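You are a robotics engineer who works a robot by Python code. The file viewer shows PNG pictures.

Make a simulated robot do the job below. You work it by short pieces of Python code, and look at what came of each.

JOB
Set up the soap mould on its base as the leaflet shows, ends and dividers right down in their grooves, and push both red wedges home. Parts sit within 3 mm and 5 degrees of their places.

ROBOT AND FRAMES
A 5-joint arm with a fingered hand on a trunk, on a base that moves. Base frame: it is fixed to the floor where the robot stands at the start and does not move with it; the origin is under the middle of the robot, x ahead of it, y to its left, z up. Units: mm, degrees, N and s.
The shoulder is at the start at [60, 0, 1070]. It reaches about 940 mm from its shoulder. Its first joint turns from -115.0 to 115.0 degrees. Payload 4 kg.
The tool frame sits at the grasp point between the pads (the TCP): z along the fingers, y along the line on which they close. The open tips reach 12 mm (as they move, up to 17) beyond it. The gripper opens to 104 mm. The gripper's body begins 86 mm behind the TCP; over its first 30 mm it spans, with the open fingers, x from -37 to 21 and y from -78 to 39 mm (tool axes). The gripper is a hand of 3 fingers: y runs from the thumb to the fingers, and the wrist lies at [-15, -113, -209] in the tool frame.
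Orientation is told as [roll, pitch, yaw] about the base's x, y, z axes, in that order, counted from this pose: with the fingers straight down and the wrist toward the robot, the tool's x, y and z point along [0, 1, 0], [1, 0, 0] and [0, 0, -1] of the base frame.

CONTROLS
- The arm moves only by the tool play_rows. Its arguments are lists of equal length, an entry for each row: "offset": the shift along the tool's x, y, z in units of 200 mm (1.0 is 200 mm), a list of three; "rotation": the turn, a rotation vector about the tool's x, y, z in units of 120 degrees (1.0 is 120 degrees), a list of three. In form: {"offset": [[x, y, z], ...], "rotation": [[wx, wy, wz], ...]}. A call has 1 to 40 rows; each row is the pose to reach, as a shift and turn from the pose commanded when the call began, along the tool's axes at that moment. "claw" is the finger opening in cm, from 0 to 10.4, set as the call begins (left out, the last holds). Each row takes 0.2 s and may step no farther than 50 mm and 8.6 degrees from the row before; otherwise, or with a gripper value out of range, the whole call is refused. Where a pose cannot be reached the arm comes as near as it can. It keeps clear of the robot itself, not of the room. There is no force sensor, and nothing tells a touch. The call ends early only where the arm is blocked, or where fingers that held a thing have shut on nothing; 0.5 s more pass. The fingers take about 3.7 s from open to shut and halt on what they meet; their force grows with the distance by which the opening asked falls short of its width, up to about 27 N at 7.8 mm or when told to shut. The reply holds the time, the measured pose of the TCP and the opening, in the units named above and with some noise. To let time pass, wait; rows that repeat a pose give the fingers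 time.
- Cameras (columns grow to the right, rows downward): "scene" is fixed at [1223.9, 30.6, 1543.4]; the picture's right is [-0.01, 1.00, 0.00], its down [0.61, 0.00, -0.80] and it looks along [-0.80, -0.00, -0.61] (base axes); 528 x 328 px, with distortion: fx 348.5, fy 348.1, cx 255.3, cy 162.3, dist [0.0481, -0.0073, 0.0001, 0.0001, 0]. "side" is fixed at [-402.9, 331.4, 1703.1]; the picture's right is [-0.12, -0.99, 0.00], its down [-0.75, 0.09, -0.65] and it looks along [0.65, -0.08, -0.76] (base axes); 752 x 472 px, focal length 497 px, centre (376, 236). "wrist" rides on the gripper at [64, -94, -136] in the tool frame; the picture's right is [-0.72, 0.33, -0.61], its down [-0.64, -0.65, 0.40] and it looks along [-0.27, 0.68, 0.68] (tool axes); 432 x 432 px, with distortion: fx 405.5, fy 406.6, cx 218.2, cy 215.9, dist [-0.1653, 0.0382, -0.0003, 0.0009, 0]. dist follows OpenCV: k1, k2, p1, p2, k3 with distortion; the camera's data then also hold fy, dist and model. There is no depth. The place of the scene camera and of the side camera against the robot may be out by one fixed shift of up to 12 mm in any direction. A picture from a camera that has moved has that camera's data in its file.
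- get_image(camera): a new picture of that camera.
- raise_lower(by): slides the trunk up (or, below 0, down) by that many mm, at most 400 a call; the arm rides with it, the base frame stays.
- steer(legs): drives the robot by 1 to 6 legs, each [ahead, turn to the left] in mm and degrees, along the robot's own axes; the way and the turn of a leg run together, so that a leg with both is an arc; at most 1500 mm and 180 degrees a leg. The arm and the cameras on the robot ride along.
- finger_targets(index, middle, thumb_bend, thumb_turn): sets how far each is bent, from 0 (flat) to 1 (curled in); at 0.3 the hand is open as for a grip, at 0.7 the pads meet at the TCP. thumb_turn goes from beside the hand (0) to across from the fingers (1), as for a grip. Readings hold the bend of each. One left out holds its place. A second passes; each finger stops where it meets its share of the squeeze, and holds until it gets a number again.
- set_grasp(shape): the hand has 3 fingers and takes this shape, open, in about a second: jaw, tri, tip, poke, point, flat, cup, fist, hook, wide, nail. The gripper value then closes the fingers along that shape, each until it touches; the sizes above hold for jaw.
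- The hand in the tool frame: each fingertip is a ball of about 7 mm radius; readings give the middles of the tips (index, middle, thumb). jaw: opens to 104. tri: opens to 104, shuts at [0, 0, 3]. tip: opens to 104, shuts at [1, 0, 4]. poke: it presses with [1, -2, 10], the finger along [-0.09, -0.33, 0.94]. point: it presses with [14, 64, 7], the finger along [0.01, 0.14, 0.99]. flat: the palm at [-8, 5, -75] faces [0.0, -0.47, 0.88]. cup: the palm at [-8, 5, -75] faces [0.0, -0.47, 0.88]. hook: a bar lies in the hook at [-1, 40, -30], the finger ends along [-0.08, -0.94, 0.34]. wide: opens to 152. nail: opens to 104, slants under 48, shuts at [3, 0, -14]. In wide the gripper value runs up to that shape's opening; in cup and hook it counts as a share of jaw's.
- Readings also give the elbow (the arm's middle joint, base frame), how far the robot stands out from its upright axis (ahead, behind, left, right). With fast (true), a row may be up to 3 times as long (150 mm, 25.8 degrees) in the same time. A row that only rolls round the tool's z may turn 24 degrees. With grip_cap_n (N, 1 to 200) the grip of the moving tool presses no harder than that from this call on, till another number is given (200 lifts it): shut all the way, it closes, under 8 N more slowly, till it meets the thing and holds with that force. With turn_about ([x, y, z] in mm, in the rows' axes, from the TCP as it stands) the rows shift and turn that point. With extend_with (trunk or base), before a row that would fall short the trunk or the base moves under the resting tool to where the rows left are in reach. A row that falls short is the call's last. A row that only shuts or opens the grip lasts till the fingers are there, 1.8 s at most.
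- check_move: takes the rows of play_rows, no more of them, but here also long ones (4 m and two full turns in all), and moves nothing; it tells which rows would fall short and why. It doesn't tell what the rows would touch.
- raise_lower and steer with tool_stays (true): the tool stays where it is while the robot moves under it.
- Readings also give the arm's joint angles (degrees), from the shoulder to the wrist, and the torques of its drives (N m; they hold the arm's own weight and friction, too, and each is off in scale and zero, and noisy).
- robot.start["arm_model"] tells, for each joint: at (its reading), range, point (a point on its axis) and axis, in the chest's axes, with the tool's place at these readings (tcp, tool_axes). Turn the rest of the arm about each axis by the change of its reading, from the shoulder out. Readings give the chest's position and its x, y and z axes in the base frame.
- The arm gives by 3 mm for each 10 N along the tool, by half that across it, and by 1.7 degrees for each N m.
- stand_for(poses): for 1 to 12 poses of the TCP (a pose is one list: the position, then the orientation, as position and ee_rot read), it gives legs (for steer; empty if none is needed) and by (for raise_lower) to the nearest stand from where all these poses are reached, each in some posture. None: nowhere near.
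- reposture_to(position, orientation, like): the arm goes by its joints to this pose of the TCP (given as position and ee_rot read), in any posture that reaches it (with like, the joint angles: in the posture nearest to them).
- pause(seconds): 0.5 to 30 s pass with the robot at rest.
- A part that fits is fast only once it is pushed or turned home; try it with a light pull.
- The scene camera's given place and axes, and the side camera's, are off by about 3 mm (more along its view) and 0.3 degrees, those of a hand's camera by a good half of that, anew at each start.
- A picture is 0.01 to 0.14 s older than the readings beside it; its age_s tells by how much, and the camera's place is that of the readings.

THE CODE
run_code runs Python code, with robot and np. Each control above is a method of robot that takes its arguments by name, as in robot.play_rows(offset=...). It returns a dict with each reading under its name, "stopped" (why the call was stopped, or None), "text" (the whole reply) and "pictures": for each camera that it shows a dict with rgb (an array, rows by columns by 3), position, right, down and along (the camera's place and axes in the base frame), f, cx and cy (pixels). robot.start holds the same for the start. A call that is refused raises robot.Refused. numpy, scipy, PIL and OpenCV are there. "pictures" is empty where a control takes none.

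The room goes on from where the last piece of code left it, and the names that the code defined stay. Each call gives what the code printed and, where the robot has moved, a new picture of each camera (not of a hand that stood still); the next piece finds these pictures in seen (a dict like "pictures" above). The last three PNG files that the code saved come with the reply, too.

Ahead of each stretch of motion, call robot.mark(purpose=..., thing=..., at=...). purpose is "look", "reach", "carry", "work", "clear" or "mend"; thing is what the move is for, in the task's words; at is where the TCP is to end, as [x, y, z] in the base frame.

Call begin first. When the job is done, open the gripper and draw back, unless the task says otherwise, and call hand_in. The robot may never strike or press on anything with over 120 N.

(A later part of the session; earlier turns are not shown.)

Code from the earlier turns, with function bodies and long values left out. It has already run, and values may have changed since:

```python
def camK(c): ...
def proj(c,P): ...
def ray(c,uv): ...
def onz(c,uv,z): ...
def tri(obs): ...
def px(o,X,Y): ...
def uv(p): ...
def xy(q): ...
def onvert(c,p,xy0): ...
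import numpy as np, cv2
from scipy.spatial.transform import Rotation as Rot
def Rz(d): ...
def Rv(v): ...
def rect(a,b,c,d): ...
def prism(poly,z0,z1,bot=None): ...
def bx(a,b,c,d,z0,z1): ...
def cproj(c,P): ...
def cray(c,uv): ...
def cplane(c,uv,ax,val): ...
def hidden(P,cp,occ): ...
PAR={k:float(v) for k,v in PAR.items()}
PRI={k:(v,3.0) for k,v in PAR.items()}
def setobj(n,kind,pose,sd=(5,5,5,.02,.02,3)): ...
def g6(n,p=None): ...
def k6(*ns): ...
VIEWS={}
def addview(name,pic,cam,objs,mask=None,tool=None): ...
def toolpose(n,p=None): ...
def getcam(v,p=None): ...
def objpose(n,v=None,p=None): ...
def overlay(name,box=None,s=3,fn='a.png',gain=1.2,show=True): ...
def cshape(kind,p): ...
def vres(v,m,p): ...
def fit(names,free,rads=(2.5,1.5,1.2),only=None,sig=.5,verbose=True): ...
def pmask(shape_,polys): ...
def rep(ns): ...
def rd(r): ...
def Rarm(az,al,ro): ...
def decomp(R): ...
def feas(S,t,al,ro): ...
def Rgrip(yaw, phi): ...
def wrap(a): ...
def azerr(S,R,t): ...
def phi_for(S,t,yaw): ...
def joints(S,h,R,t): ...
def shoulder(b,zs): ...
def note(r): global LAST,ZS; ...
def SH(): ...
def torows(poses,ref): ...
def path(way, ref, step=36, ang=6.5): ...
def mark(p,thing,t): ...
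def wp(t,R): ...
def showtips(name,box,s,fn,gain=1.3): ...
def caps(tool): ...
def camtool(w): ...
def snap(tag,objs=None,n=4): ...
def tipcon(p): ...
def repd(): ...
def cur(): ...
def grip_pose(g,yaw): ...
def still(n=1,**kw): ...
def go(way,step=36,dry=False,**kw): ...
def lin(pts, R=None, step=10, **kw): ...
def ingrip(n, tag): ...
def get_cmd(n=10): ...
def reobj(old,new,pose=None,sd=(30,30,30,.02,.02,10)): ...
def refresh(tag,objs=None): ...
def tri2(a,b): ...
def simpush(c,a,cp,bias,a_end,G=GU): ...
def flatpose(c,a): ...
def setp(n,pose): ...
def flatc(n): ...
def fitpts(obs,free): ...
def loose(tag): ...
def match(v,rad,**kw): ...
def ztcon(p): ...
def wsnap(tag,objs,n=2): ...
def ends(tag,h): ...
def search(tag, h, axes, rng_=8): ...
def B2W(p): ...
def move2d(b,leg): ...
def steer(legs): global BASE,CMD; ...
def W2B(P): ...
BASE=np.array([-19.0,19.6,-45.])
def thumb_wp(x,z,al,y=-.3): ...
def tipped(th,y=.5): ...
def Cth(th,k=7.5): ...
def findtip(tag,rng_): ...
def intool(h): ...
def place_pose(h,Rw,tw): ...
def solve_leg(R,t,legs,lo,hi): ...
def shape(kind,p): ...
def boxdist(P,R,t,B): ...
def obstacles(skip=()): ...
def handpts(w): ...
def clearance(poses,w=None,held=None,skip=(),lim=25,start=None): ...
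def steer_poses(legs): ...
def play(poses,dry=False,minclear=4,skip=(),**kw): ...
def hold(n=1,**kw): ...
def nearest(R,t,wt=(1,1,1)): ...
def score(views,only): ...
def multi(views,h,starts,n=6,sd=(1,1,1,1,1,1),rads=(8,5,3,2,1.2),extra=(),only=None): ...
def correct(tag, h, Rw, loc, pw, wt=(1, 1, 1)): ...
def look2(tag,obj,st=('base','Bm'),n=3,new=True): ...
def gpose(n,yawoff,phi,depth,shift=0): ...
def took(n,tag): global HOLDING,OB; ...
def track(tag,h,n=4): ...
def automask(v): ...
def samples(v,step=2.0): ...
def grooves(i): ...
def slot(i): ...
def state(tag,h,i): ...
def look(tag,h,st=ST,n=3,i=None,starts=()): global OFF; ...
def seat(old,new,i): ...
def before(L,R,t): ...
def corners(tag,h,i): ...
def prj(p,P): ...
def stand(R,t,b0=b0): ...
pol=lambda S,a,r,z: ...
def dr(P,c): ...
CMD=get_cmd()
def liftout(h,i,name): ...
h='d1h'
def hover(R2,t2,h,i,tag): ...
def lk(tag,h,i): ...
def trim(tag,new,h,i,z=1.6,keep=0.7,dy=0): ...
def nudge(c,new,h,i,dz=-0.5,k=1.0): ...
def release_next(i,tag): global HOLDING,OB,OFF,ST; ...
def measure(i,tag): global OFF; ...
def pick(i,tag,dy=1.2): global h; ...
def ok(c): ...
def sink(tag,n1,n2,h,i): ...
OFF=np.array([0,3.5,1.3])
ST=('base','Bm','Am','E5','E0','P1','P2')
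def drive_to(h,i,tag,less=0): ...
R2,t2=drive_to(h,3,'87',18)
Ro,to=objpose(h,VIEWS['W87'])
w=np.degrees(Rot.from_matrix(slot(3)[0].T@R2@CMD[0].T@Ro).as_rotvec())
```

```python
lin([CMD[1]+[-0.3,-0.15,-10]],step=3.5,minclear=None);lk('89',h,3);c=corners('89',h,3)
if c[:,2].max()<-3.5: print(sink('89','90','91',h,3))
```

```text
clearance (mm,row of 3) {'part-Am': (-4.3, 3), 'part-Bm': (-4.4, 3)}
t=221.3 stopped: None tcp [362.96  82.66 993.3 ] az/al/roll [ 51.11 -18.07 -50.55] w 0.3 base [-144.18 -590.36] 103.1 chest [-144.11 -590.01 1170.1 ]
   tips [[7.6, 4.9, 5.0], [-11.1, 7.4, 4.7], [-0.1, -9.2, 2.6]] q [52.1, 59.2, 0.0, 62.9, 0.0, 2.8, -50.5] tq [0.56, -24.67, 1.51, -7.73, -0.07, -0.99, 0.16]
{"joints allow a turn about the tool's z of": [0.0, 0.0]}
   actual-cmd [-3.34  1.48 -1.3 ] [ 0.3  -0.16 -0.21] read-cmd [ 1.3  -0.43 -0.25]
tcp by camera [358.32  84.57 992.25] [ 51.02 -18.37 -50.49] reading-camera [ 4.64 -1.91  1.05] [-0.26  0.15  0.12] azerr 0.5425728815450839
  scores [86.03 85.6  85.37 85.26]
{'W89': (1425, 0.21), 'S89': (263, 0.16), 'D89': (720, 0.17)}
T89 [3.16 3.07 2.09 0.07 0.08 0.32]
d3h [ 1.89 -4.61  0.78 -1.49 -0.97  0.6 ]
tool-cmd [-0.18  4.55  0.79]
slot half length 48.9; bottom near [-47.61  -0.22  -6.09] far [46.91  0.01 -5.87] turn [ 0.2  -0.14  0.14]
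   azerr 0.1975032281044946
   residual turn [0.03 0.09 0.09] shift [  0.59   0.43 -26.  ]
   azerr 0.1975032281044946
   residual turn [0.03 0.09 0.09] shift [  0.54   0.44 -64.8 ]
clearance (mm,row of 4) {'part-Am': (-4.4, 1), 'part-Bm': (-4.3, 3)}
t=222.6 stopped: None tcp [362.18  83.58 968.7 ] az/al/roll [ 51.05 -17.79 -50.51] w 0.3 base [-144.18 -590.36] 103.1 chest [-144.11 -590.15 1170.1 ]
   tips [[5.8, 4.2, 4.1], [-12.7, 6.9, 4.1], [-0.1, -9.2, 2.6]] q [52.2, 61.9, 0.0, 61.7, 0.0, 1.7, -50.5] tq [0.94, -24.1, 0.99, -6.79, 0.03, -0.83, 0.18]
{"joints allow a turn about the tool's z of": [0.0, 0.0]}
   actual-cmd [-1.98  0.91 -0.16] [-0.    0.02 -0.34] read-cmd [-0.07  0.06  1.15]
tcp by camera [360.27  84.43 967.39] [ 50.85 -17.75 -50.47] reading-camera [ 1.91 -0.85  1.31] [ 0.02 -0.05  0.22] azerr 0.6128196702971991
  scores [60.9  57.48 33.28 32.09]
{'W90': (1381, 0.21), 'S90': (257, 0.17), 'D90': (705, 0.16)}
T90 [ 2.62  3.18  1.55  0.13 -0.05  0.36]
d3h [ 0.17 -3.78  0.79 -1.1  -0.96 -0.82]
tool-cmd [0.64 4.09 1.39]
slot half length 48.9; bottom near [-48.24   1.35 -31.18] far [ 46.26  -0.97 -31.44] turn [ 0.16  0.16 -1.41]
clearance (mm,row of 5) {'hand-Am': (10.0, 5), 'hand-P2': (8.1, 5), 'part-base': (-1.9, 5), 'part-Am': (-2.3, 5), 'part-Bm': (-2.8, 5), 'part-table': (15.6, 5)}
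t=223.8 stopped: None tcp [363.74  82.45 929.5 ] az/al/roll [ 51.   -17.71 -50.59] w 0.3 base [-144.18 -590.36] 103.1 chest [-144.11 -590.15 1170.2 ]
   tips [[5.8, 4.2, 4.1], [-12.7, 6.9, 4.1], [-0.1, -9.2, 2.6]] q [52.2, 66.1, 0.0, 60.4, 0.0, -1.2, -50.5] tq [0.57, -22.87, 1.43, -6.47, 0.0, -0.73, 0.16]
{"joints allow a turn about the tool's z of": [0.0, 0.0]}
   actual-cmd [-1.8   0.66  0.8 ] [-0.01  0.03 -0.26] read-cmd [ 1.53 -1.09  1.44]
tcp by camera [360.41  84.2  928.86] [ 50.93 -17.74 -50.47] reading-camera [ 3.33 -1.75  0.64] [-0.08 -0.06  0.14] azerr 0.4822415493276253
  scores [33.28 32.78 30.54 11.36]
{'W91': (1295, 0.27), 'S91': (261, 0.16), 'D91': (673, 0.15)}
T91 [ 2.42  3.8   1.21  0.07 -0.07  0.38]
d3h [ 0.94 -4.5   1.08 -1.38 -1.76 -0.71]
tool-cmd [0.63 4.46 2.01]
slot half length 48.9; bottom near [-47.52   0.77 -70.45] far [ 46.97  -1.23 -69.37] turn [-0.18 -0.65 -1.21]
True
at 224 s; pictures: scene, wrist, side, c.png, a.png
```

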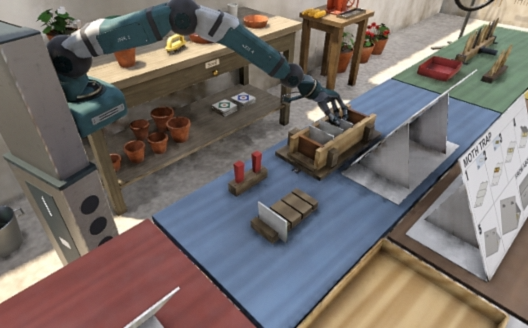

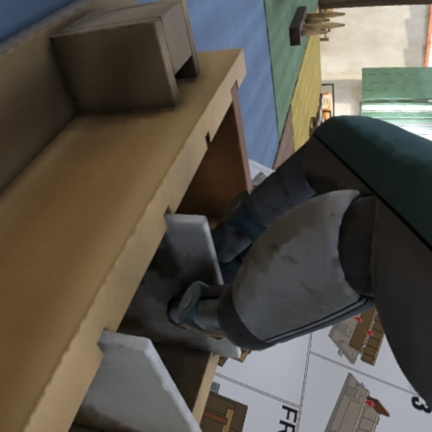

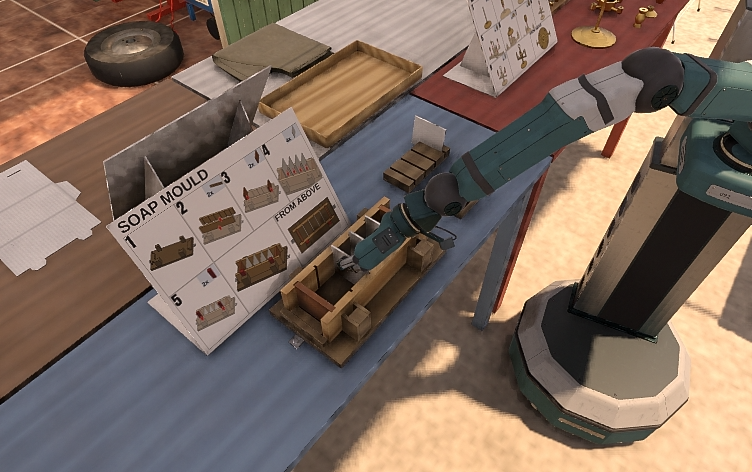

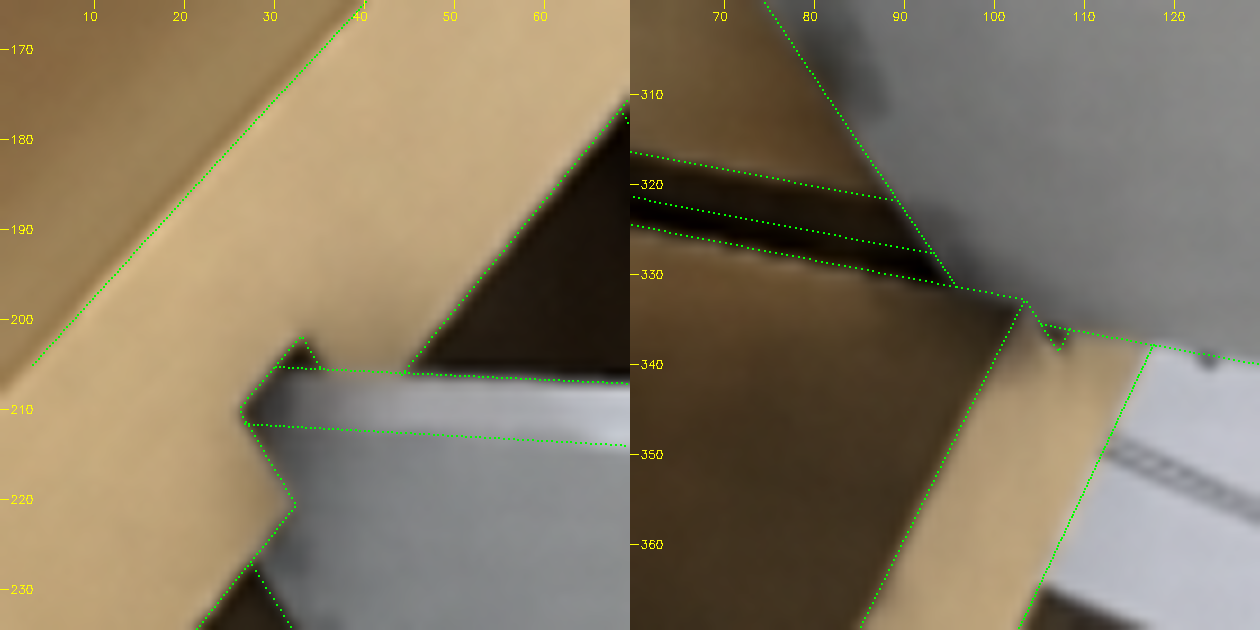

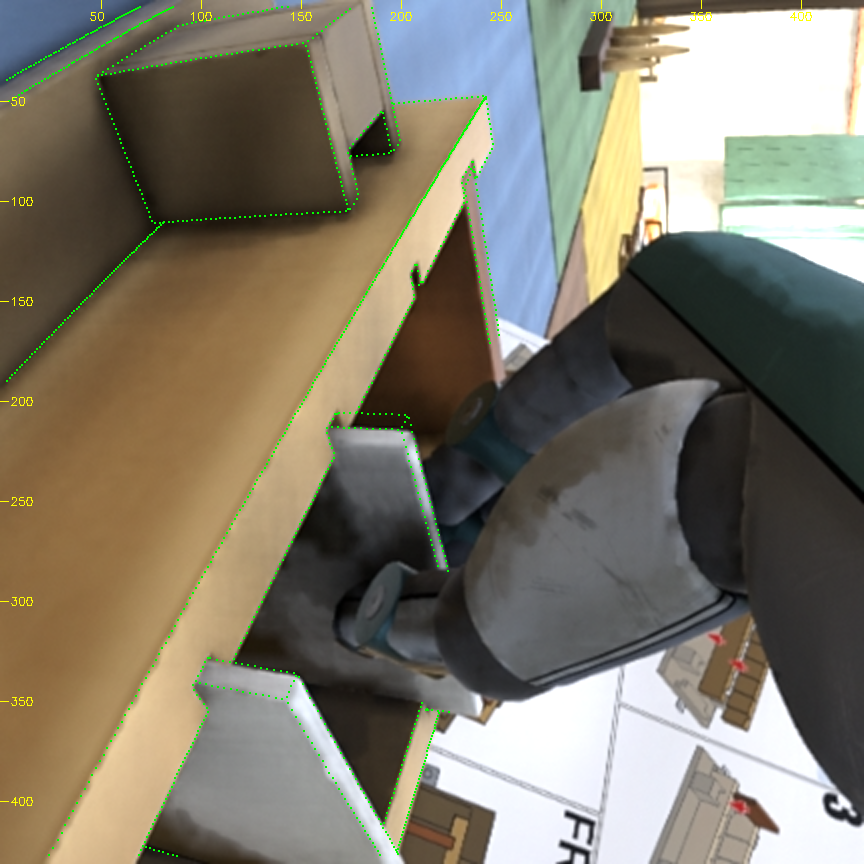

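```python
OFF=np.array([0,3.5,1.3])
release_next(3,'92')
```

```text
legs [[-459.4029609066497, 0]] base [  -37.45 -1038.66   103.25] joints [ 54.15  67.73  58.04   1.95 -54.35 643.06]
[384.76  61.55 971.54]
t=225.1 stopped: None tcp [362.04  82.45 927.9 ] az/al/roll [ 51.05 -17.79 -50.51] w 19.9 base [-144.18 -590.36] 103.1 chest [-144.11 -590.15 1170.1 ]
   tips [[6.4, 17.3, 4.2], [-11.7, 17.3, 3.3], [0.0, -16.8, 3.0]] q [52.2, 66.1, 0.0, 60.4, 0.0, -1.2, -50.5] tq [0.85, -25.39, 1.42, -7.25, -0.01, -0.9, 0.15]
{"joints allow a turn about the tool's z of": [0.0, 0.0]}
   actual-cmd [-1.91  0.55  0.15] [-0.05  0.06 -0.26] read-cmd [-0.16 -1.09 -0.16]
clearance (mm,row of 6) {'hand-Am': (14.3, 1), 'hand-P2': (9.2, 1), 'hand-P3': (5.4, 1)}
t=226.7 stopped: None tcp [385.66  60.53 972.2 ] az/al/roll [ 49.03 -15.27 -54.53] w 19.5 base [-144.18 -590.36] 103.1 chest [-144.04 -590.08 1170.1 ]
   tips [[5.8, 16.3, 3.3], [-11.7, 17.3, 3.3], [0.0, -16.8, 3.0]] q [54.3, 61.6, 0.0, 60.5, 0.0, 5.6, -54.6] tq [1.2, -24.8, 1.24, -7.05, -0.08, -0.79, 0.09]
{"joints allow a turn about the tool's z of": [0.0, 0.0]}
   actual-cmd [-2.59 -0.15 -0.04] [-0.11 -0.15 -0.15] read-cmd [ 0.9  -1.02  0.66]
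tcp by camera [382.17  61.4  971.5 ] [ 48.81 -15.3  -54.58] reading-camera [ 3.49 -0.87  0.7 ] [0.   0.05 0.18] azerr 0.5486628879357909
{'W92a': (1223, 0.22), 'S92a': (266, 0.17), 'D92a': (698, 0.18)}
T92a [ 2.38  3.87  0.53  0.19 -0.12  0.32]
tool-cmd [-0.21  3.73  0.49]
{'W92a': (161, 0.14), 'D92a': (10, 0.09)}
P3 [364.72  85.13 858.52   0.32  -0.06   0.33]
base centre to nearest table leg 350 end tcp [ 490.07 -385.62  971.54]
clearance (mm,row of 12) {'hand-Bm': (28.7, 5), 'hand-E0': (29.4, 4), 'hand-P1': (15.7, 3), 'hand-P2': (14.6, 2), 'hand-P3': (16.9, 1), 'hand-d4': (29.8, 12)}
line distance -349.7725294096189
t=229.7 stopped: None tcp [ 488.54 -378.37  971.6 ] az/al/roll [ 49.08 -15.35 -54.45] w 19.5 base [  -37.55 -1028.49] 103.3 chest [  -40.38 -1029.62  1170.3 ]
   tips [[5.8, 16.3, 3.3], [-11.7, 17.3, 3.3], [0.0, -16.8, 3.0]] q [54.3, 61.6, 0.0, 60.5, 0.0, 5.6, -54.6] tq [0.95, -24.85, 1.73, -7.2, -0.06, -0.91, 0.18]
planned [  -37.45 -1038.66   103.25] by cmd [  -39.17 -1031.3      0.1 ] 103.2772904931423 [-0.15 -0.15] by chest [  -40.38 -1029.62  1170.3 ] 103.25699108551224
azerr 0.009283360052734224
tcp by camera [ 486.48 -377.61  972.44] [ 48.9  -15.4  -54.53] reading-camera [ 2.06 -0.76 -0.84] [0.   0.08 0.13] azerr 0.25289154066126684
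{'W92': (244, 0.29)}
{'W92': (294, 0.17), 'D92': (609, 0.15), 'S92': (249, 0.16), 'D74': (577, 0.16), 'S74': (251, 0.16)}
T92 [ 1.12  1.95  0.39 -0.    0.02  0.07]
d4 [ 492.09 -376.23  846.37    6.13   -0.     -0.12]
OFF [-0.69  2.54  1.19]
at 230 s; pictures: scene, wrist, side, a.png
```

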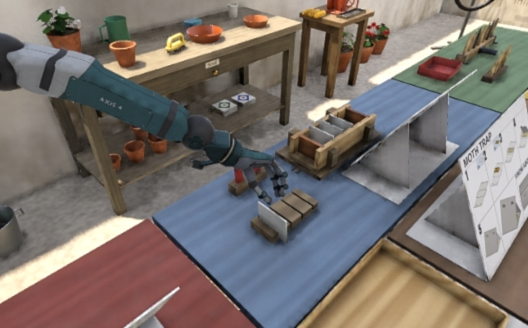

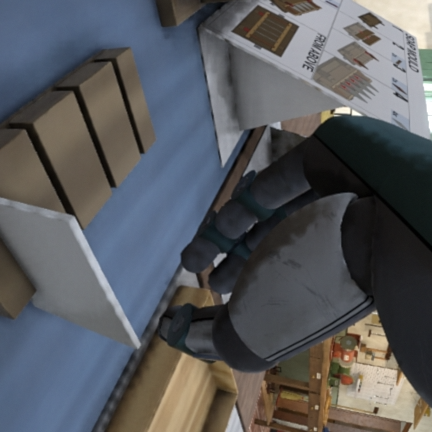

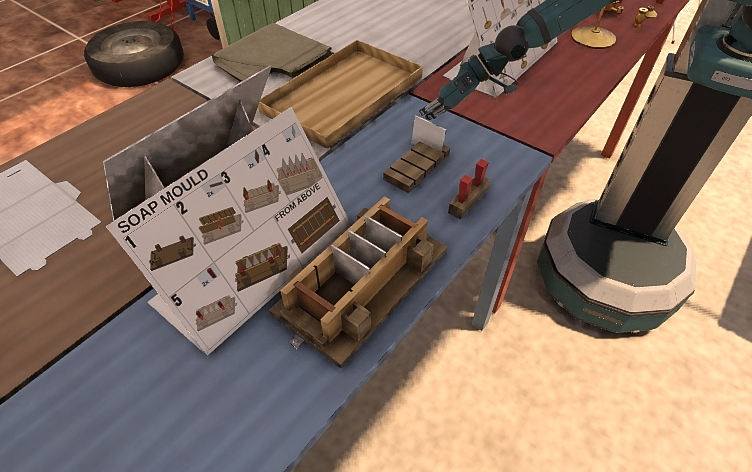

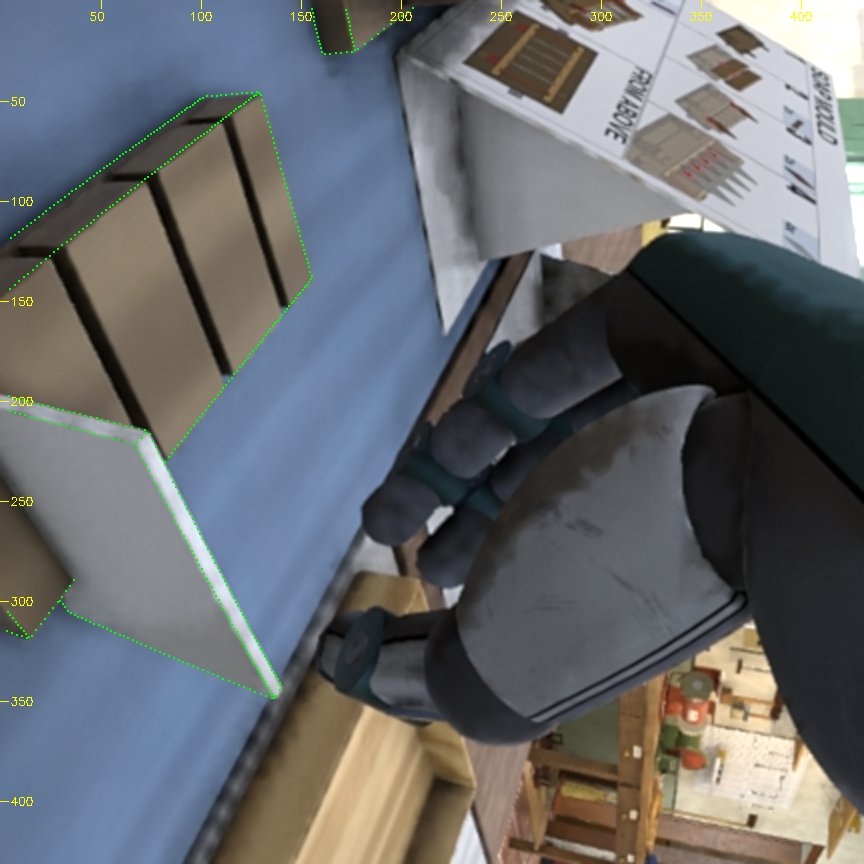

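```python
n='d4';R,t,g=gpose(n,90,-40,14,0);g[1]=-379.5
R,t=grip_pose(g-OFF,PAR[n+'.c']+90);mark('reach','fourth divider',t)
cl=clearance([(R,t+OFF+[0,-2,10]),(R,t+OFF)],w=23,start=(R,t+OFF+[0,-4,30]))
lin([t+[0,-4,28],t+[0,-2,10],t],R=R,step=14,skip=(n,),minclear=None,claw=2.3)
hold(claw=0.0,grip_cap_n=8);took(n,'93');h=n+'h'
multi(['W93'],h,[[0,0,0,-3.5,0,0],[0,-1,0,-4.5,0,0]],4);overlay('W93',None,2,'/tmp/a.png')
```

```text
phi -41.08137327631851 tcp [ 490.47 -380.34  917.38] joints [ 54.46  67.46  59.08   0.47 -55.38 640.59]
clearance (mm,row of 2) {'hand-d4': (3.0, 2)}
clearance (mm,row of 5) {}
t=231.1 stopped: None tcp [ 490.02 -380.42  918.1 ] az/al/roll [ 48.71 -15.87 -55.21] w 22.9 base [  -37.62 -1028.42] 103.3 chest [  -40.59 -1029.26  1170.4 ]
   tips [[5.8, 18.0, 4.5], [-12.0, 17.1, 3.7], [-0.6, -18.4, 2.8]] q [54.5, 67.2, 0.0, 59.5, 0.0, 0.6, -55.2] tq [0.63, -24.41, 1.48, -7.41, -0.05, -0.84, 0.17]
{"joints allow a turn about the tool's z of": [0.0, 0.0]}
   actual-cmd [-2.13  0.4  -0.59] [-0.03  0.31 -0.33] read-cmd [-0.44 -0.09  0.72]
t=232.7 stopped: None tcp [ 490.73 -380.56  916.3 ] az/al/roll [ 48.71 -15.87 -55.21] w 1.2 base [  -37.62 -1028.42] 103.3 chest [  -40.45 -1029.12  1170.3 ]
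   tips [[6.1, 5.8, 4.0], [-11.5, 5.3, 2.4], [-0.9, -8.7, 2.6]] q [54.5, 67.3, 0.0, 59.3, 0.0, 0.6, -55.2] tq [1.03, -25.04, 1.29, -7.18, 0.04, -0.92, 0.17]
{"joints allow a turn about the tool's z of": [0.0, 0.0]}
   actual-cmd [-0.89  1.28 -1.51] [-0.01  0.29 -0.39] read-cmd [ 0.26 -0.23 -1.08]
   [60.69] [ 2.45  1.53 -0.3  -3.09 -0.34 -0.88]
   [49.27] [ 1.93  1.05 -2.28 -2.96 -0.5  -0.66]
   [38.1] [ 0.86 -0.9  -4.69 -6.55  3.06 -1.82]
   [60.81] [ 2.4   1.49 -0.3  -3.11 -0.32 -0.87]
   [60.48] [ 2.37  1.44 -0.36 -3.18 -0.25 -0.89]
   [36.43] [ 1.38 -0.29 -2.63 -6.13  2.61 -1.79]
at 233 s; pictures: scene, wrist, side, a.png
```

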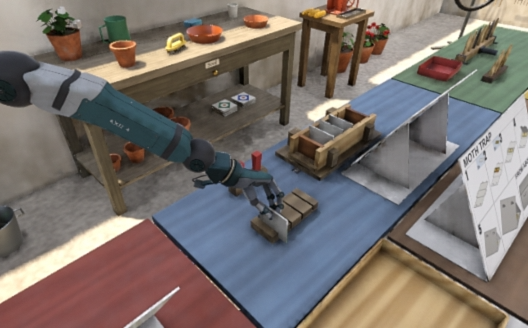

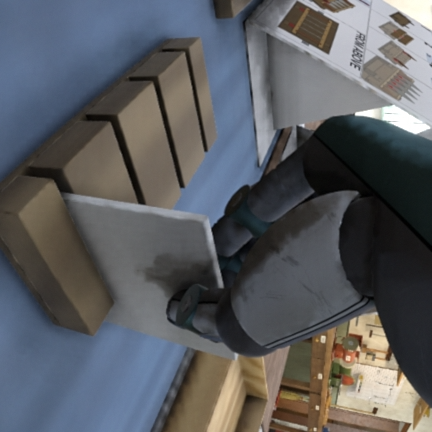

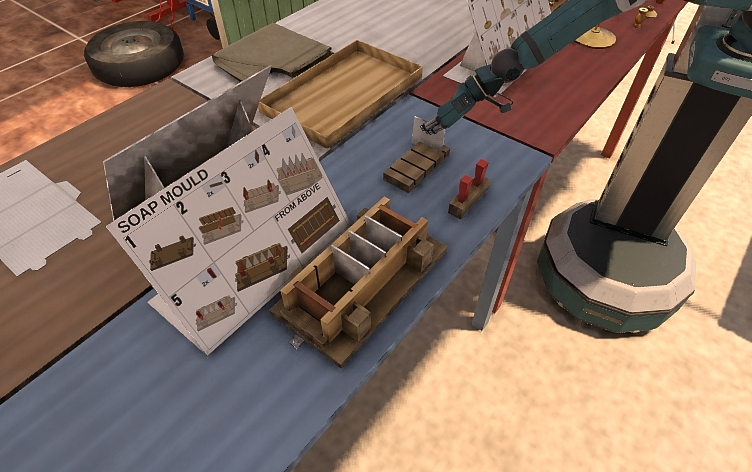

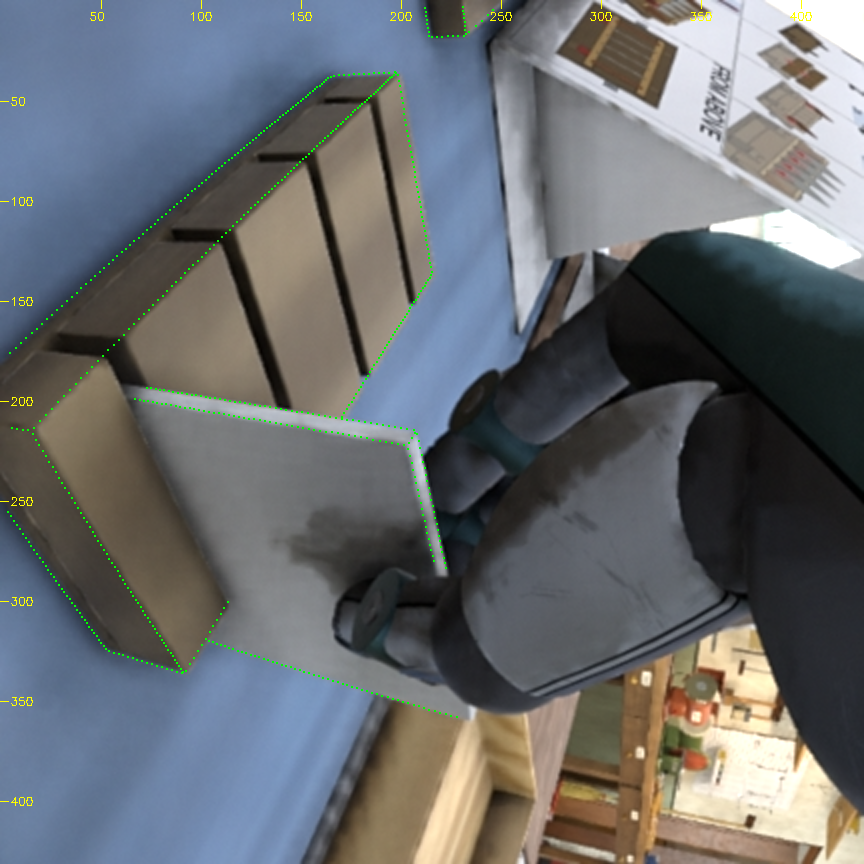

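```python
liftout(h,4,'fourth divider');PRI.update({h+'.a':(-9,5),h+'.y':(-8,5)})
look('94',h,st=ST+('rack',),i=4,starts=([1,-7,1,-10,0,-1.5],[1,-5,1,-8,0,0],[1,-8,1,-11,-1,-3]));overlay('W94',None,2,'/tmp/a.png')
```

```text
legs [[529.4216595293934, 0]] base [-161.78 -514.3   103.26] joints [ 54.15  57.1   64.4    5.51 -55.38 627.03]
[ 482.04 -383.25 1034.46]
clearance (mm,row of 9) {'part-table': (9.1, 1)}
t=235.0 stopped: None tcp [ 483.31 -382.33 1035.1 ] az/al/roll [ 49.01 -15.86 -55.39] w 1.3 base [  -37.62 -1028.42] 103.3 chest [  -40.45 -1029.12  1170.3 ]
   tips [[5.3, 4.7, 4.4], [-10.4, 6.1, 4.9], [-0.9, -8.7, 2.6]] q [54.2, 54.2, 0.0, 64.2, 0.0, 8.7, -55.3] tq [0.74, -24.2, 1.21, -7.4, -0.06, -0.97, 0.15]
{"joints allow a turn about the tool's z of": [0.0, 0.0]}
   actual-cmd [-1.55  2.49  1.09] [ 0.04  0.21 -0.2 ] read-cmd [1.27 0.91 0.64]
tcp by camera [ 480.49 -380.76 1035.55] [ 49.05 -15.88 -55.16] reading-camera [ 2.81 -1.57 -0.45] [-0.14 -0.12  0.09] azerr 0.3194708684609395
  scores [104.79 102.54  99.7   98.38  98.03  82.42  79.77  77.03  76.63  73.37  62.38  56.45  26.48]
{'W94': (612, 0.23), 'S94': (385, 0.16), 'D94': (929, 0.16)}
T94 [ 0.04  0.63  0.2  -0.01 -0.16  0.02]
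d4h [-0.44 -5.67  1.78 -7.59  0.28 -0.64]
tool-cmd [-1.51  3.12  1.3 ]
slot half length 49.1; bottom near [  68.65 -522.14   36.44] far [ 163.17 -522.84   36.34] turn [-1.43  0.06 -0.42]
at 235 s; pictures: scene, wrist, side, a.png
```

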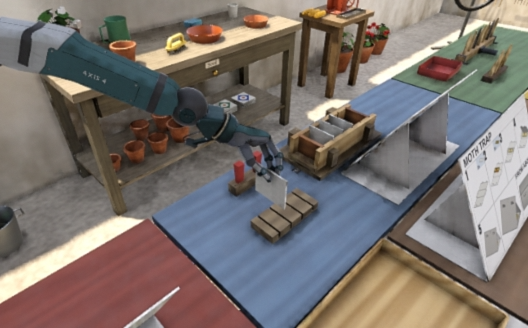

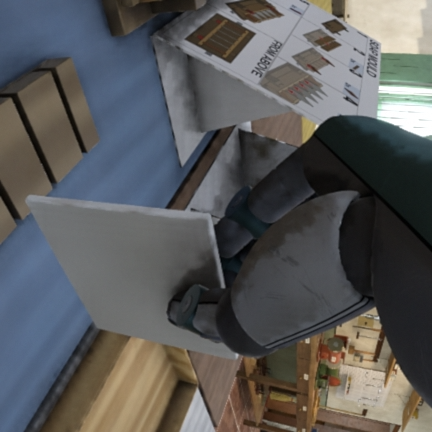

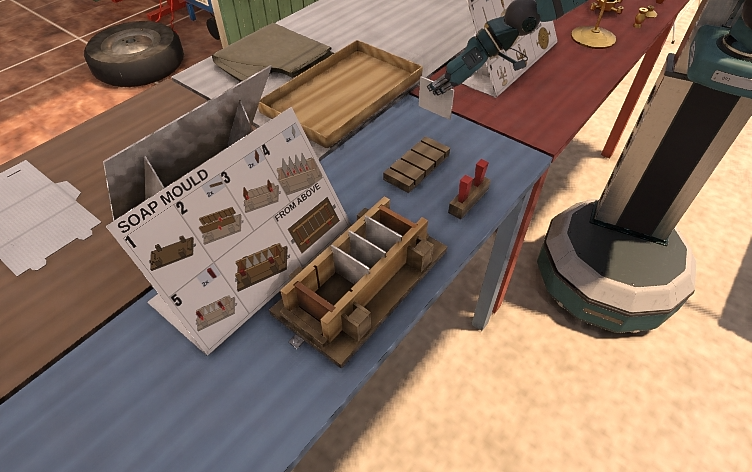

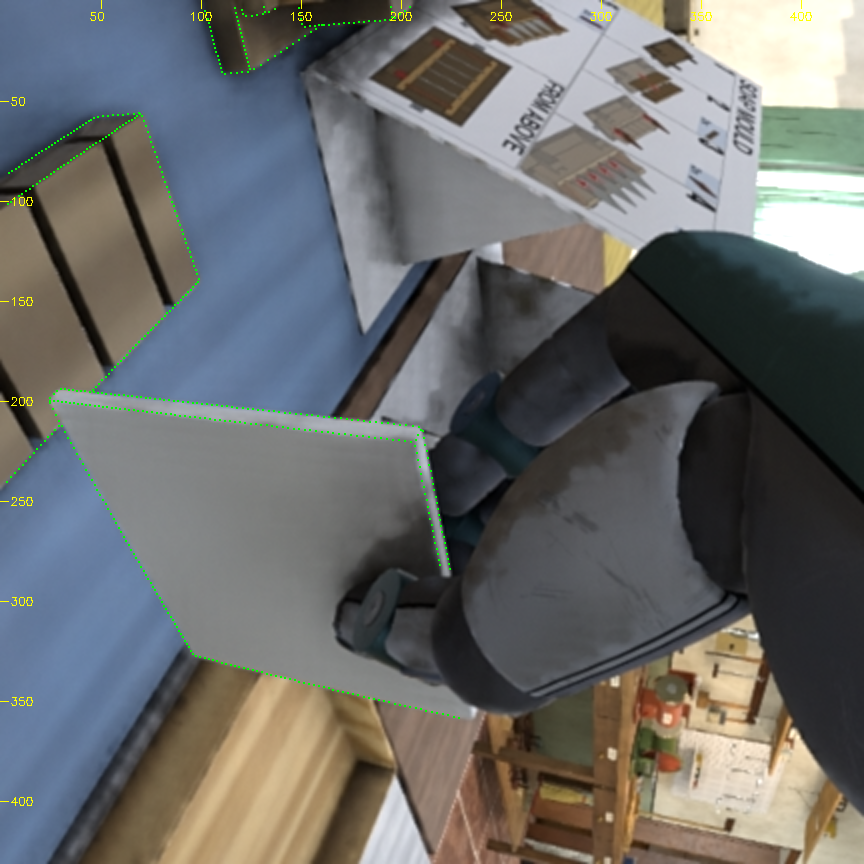

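```python
ST=('base','Bm','Am','E5','E0','P1','P2','P3')
R2,t2=drive_to(h,4,'95',18)
Ro,to=objpose(h,VIEWS['W95']);w=np.degrees(Rot.from_matrix(slot(4)[0].T@R2@CMD[0].T@Ro).as_rotvec());print(w)
if abs(w).max()<2.3: hover(R2,t2,h,4,'96');c=corners('96',h,4)
```

```text
legs [[512.8914383307111, 0]] base [-157.99 -530.39  103.26] joints [ 53.21  60.01  59.46   6.43 -54.22 639.65]
base centre to nearest table leg 351 end tcp [ 368.55   98.46 1034.46]
clearance (mm,row of 13) {'part-Am': (35.1, 13), 'part-Bm': (35.0, 8), 'part-E0': (35.4, 9), 'part-P1': (21.9, 10), 'part-P2': (20.7, 12), 'part-P3': (20.9, 13)}
line distance -350.57084111350906
t=237.9 stopped: None tcp [ 367.34   97.51 1035.  ] az/al/roll [ 49.11 -15.86 -55.39] w 1.3 base [-154.64 -545.39] 103.5 chest [-154.15 -549.56 1170.3 ]
   tips [[5.3, 4.7, 4.4], [-10.4, 6.1, 4.9], [-0.9, -8.7, 2.6]] q [54.2, 54.2, 0.0, 64.2, 0.0, 8.7, -55.3] tq [-0.65, -23.96, 1.24, -7.4, 0.01, -1.01, 0.25]
planned [-153.86 -547.91  103.26] by cmd [-153.42 -549.81    0.34] 103.22911072441913 [-0.02  0.09] by chest [-154.15 -549.56 1170.3 ] 103.33656649004561
azerr 0.013164089684039482
tcp by camera [ 366.83   96.66 1034.34] [ 48.94 -15.98 -55.34] reading-camera [0.51 0.85 0.66] [-0.12  0.05  0.19] azerr 0.295874831333208
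  scores [94.4  94.3  94.05 70.29]
{'W95': (1025, 0.19), 'S95': (276, 0.16), 'D95': (729, 0.17)}
T95 [0.76 4.62 1.49 0.31 0.01 0.33]
d4h [-0.48 -5.68  1.71 -7.64  0.32 -0.65]
tool-cmd [-0.5   3.99  1.03]
slot half length 49.1; bottom near [-42.6  -40.21  36.44] far [ 51.92 -40.41  36.29] turn [-1.17  0.09 -0.12]
   azerr 1.7131124763396315
   residual turn [0.92 1.17 0.07] shift [ -3.47  37.43 -32.4 ]
[0.93 1.17 0.07]
clearance (mm,row of 6) {'part-Am': (3.9, 6), 'part-Bm': (1.7, 6), 'part-P3': (22.1, 1)}
t=239.6 stopped: None tcp [ 365.36  134.28 1001.8 ] az/al/roll [ 50.78 -16.61 -52.63] w 0.6 base [-154.64 -545.53] 103.5 chest [-153.73 -549.   1170.8 ]
   tips [[6.0, 5.5, 5.1], [-10.4, 7.3, 4.0], [-0.8, -8.7, 1.5]] q [52.4, 62.1, 0.0, 54.7, 0.0, 9.5, -52.6] tq [0.49, -24.7, 1.29, -7.45, 0.0, -0.84, 0.15]
{"joints allow a turn about the tool's z of": [0.0, 0.0]}
   actual-cmd [-2.76 -0.09  0.61] [-0.05  0.05 -0.11] read-cmd [ 0.74 -0.44 -0.59]
tcp by camera [ 361.87  134.62 1003.  ] [ 50.81 -16.75 -52.6 ] reading-camera [ 3.5  -0.34 -1.2 ] [-0.13  0.07 -0.01] azerr 0.32195202528959044
  scores [49.99 46.79 31.33 27.25]
{'W96': (989, 0.2), 'S96': (273, 0.17), 'D96': (657, 0.18)}
T96 [2.29 3.55 0.6  0.25 0.02 0.3 ]
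d4h [  1.34 -10.5    1.79 -12.68   0.22  -1.11]
tool-cmd [-0.47  3.45  1.2 ]
slot half length 49.1; bottom near [-45.52  -5.45   4.34] far [48.99 -6.04  2.39] turn [-4.28  1.19 -0.31]
at 240 s; pictures: scene, wrist, side, d.png, c.png
```

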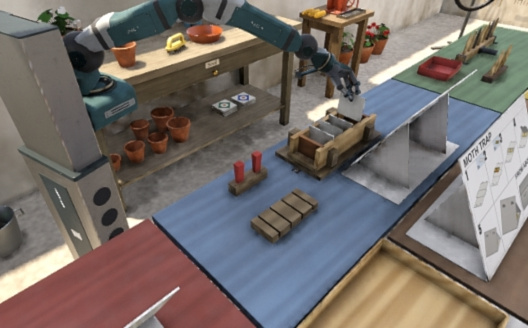

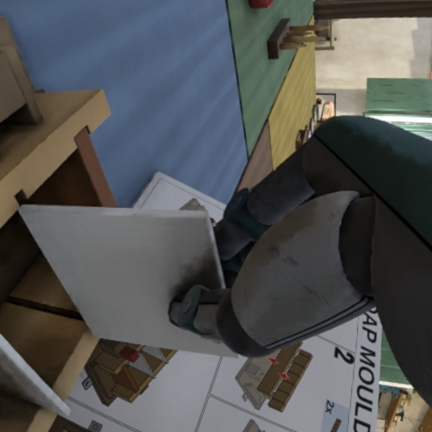

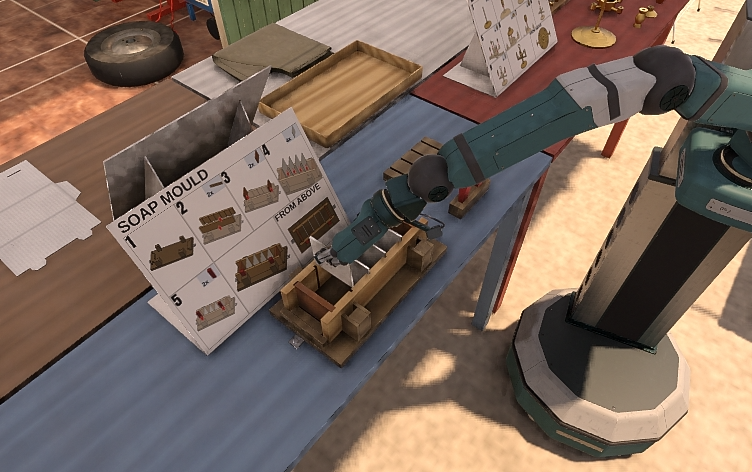

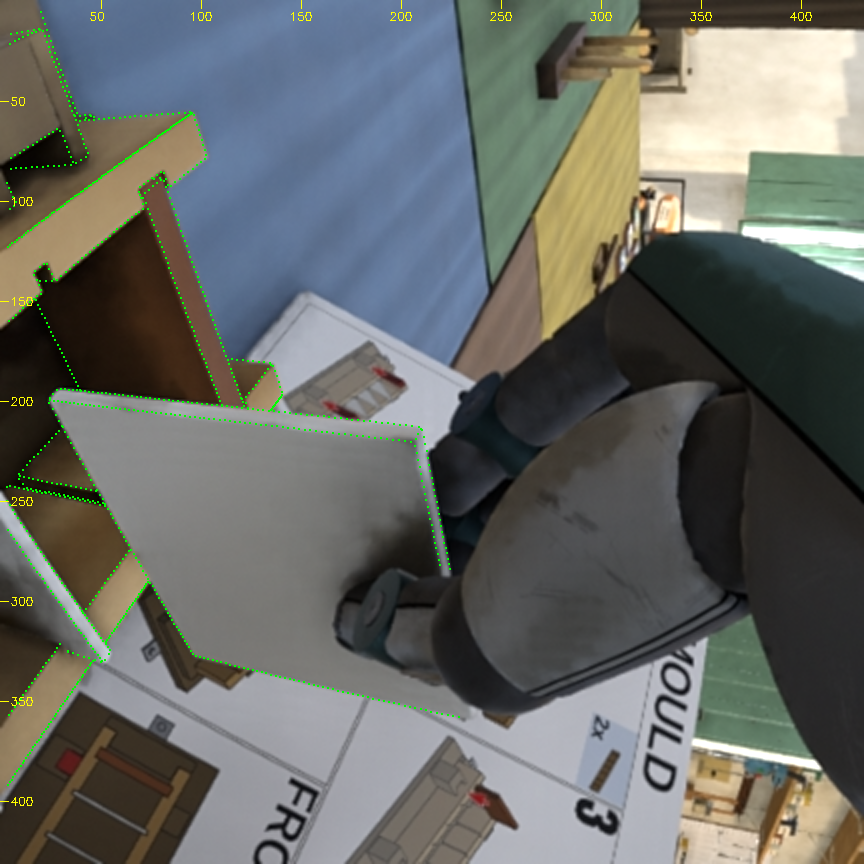

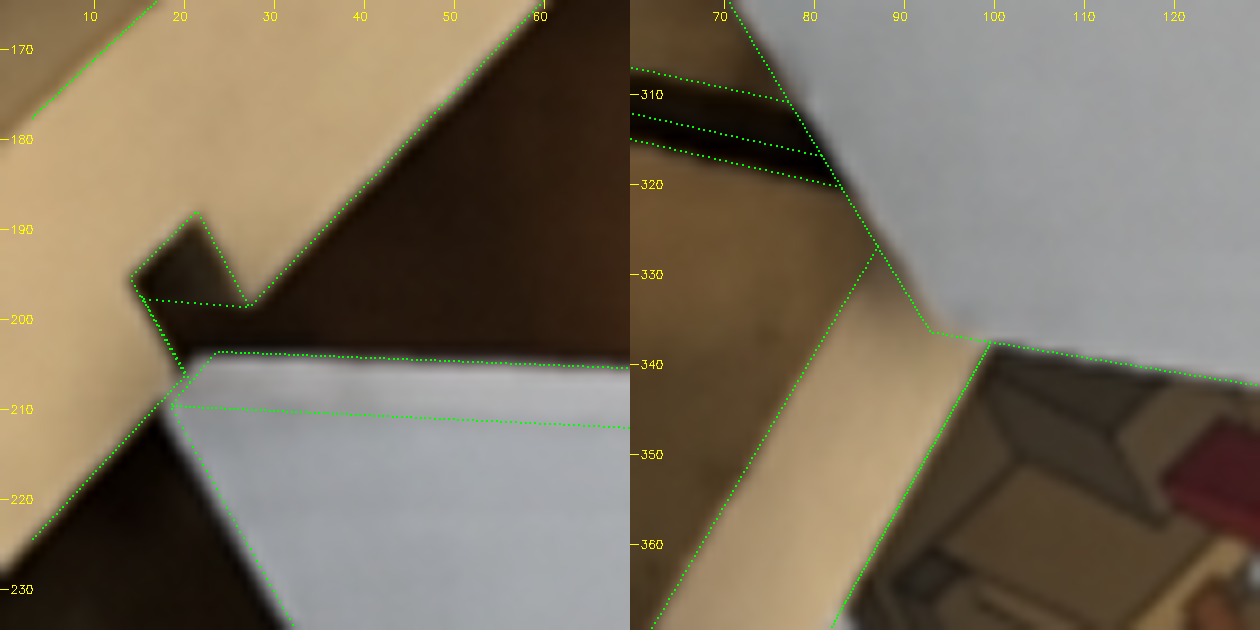

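```python
PRI.update({h+'.a':(-12,5),h+'.y':(-11,5)})
look('96',h,st=ST,i=4,starts=([0.5,-11.3,1.8,-13,0.2,-1],[0,-11.5,2,-13,0,-.5]),n=5);lk('96',h,4)
overlay('W96',(0,150,280,400),3,'/tmp/d.png');overlay('D96',(290,210,400,310),8,'/tmp/e.png',1.1)
```

```text
tcp by camera [ 361.87  134.62 1003.  ] [ 50.81 -16.75 -52.6 ] reading-camera [ 3.5  -0.34 -1.2 ] [-0.13  0.07 -0.01] azerr 0.32195202528959044
  scores [98.78 98.75 98.6  80.54 80.51 80.5  80.43 80.3  80.09 80.   79.86 74.36 72.99 69.47 57.92 53.75]
{'W96': (1028, 0.19), 'S96': (270, 0.16), 'D96': (657, 0.17)}
T96 [ 2.26  3.52  0.58  0.27 -0.01  0.3 ]
d4h [  1.05 -10.64   2.37 -11.93  -0.68  -0.72]
tool-cmd [-0.5   3.43  1.19]
slot half length 49.1; bottom near [-45.8   -5.96   4.11] far [48.72 -5.98  3.71] turn [-3.5   0.25 -0.  ]
tcp by camera [ 361.87  134.62 1003.  ] [ 50.81 -16.75 -52.6 ] reading-camera [ 3.5  -0.34 -1.2 ] [-0.13  0.07 -0.01] azerr 0.32195202528959044
  scores [97.59 88.15 80.62 80.46]
{'W96': (1035, 0.19), 'S96': (271, 0.17), 'D96': (658, 0.17)}
T96 [ 2.25  3.52  0.59  0.27 -0.    0.3 ]
d4h [  1.04 -10.63   2.36 -11.92  -0.66  -0.71]
tool-cmd [-0.51  3.43  1.2 ]
slot half length 49.1; bottom near [-45.81  -5.96   4.14] far [48.71 -5.97  3.68] turn [-3.49  0.27  0.  ]
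at 240 s; pictures: c.png, d.png, e.png
```

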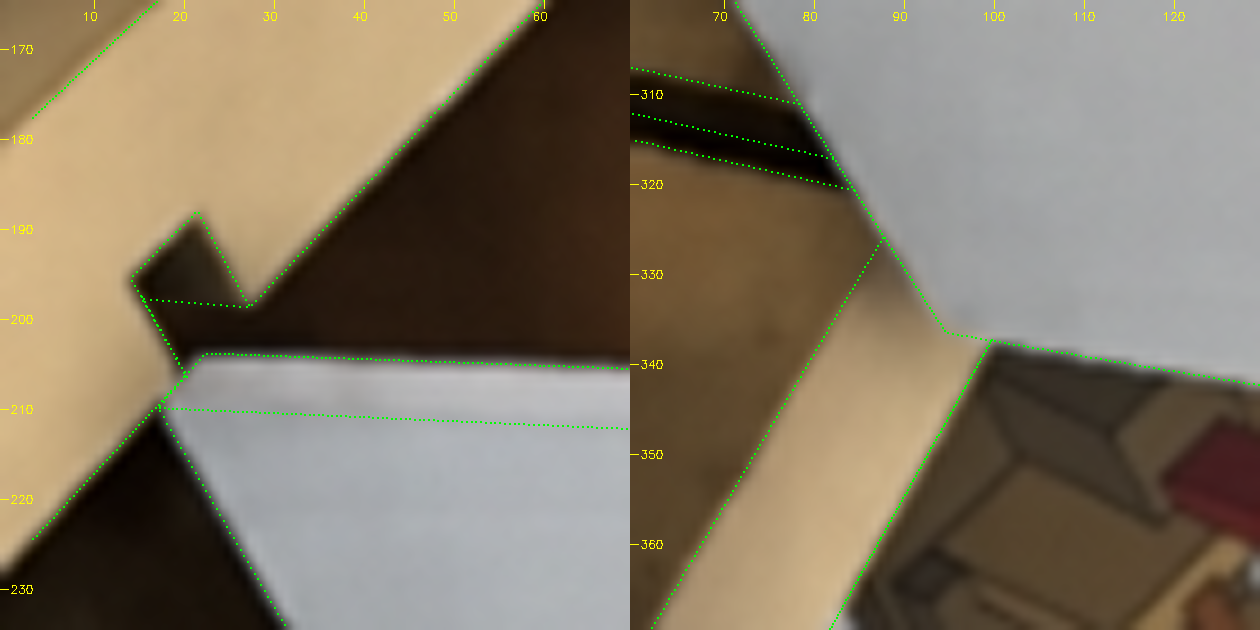

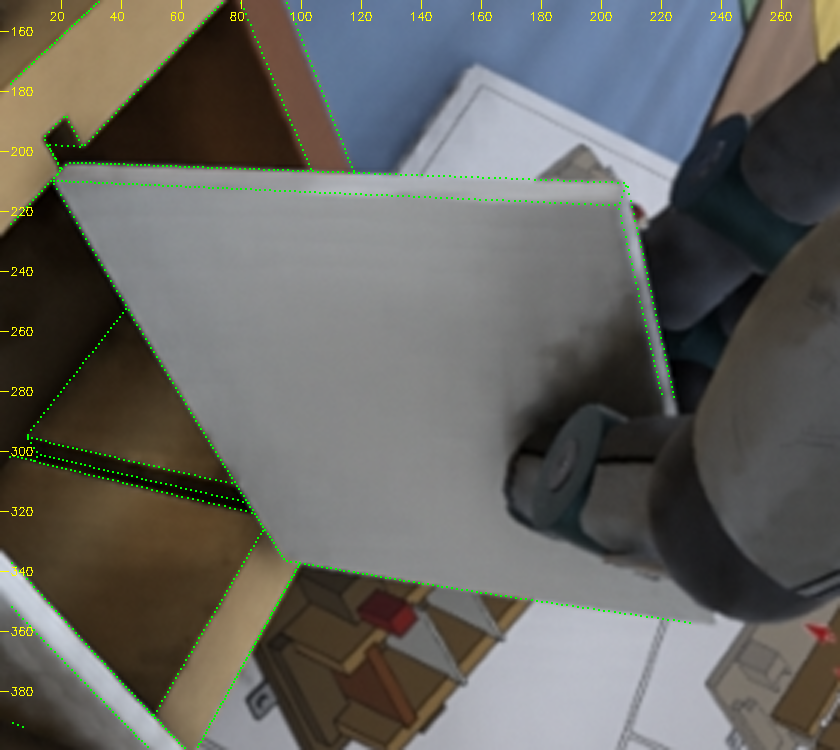

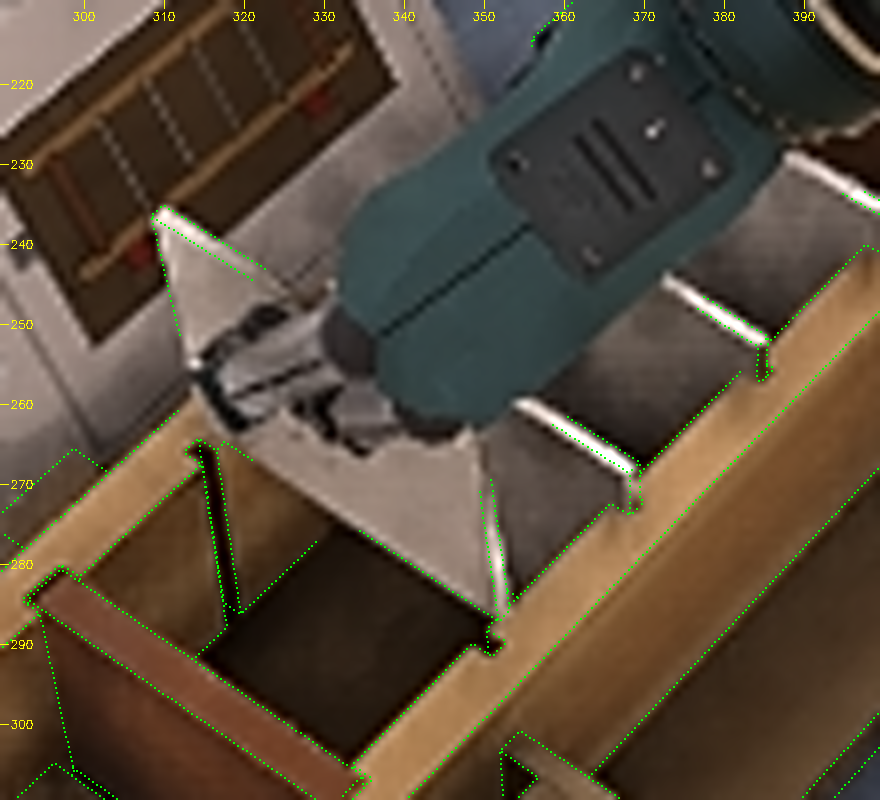

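```python
Rs,ps,Ls=slot(4)
R2,t2=correct('96',h,Rs,[0,0,0],ps+[0,-0.2,3.0],wt=(1,1,5))
lin([t2+[0,0,1.2],t2],R=R2,step=3,minclear=None);lk('97',h,4);c=corners('97',h,4)
if ok(c):
    lin([CMD[1]+[0,-0.1,-c[:,2].mean()-6]],step=3.5,minclear=None);lk('98',h,4);c=corners('98',h,4)
```

```text
azerr -1.656850783082433
   residual turn [-0.98 -1.18 -0.08] shift [-3.24  2.69 -0.92]
clearance (mm,row of 3) {'part-base': (22.9, 3), 'part-Am': (0.8, 3), 'part-Bm': (2.7, 3)}
t=240.6 stopped: None tcp [ 361.33  138.03 1001.7 ] az/al/roll [ 51.13 -19.57 -52.04] w 0.6 base [-154.64 -545.53] 103.5 chest [-153.8  -548.93 1170.8 ]
   tips [[6.0, 5.5, 5.1], [-10.4, 7.3, 4.0], [-0.6, -9.7, 1.7]] q [52.1, 61.1, 0.0, 58.3, 0.0, 4.0, -52.0] tq [0.53, -23.98, 1.52, -7.61, -0.02, -0.97, 0.12]
{"joints allow a turn about the tool's z of": [0.0, 0.0]}
   actual-cmd [-1.99  1.89  0.26] [-0.    0.1  -0.09] read-cmd [-0.05  0.62  0.22]
tcp by camera [ 359.4   139.3  1001.73] [ 51.15 -19.62 -51.96] reading-camera [ 1.93 -1.27 -0.03] [-0.08 -0.02  0.02] azerr 0.2873282875202108
  scores [103.07 102.48 102.11  60.96]
{'W97': (970, 0.18), 'S97': (271, 0.17), 'D97': (653, 0.17)}
T97 [1.01 2.41 0.96 0.23 0.02 0.19]
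d4h [  0.87 -10.38   2.14 -11.71  -0.68  -1.15]
tool-cmd [-0.97  4.29  1.22]
slot half length 49.1; bottom near [-47.97   1.53   1.82] far [46.54  0.54  3.6 ] turn [-0.75 -1.08 -0.61]
at 241 s; pictures: scene, wrist, side, c.png
```

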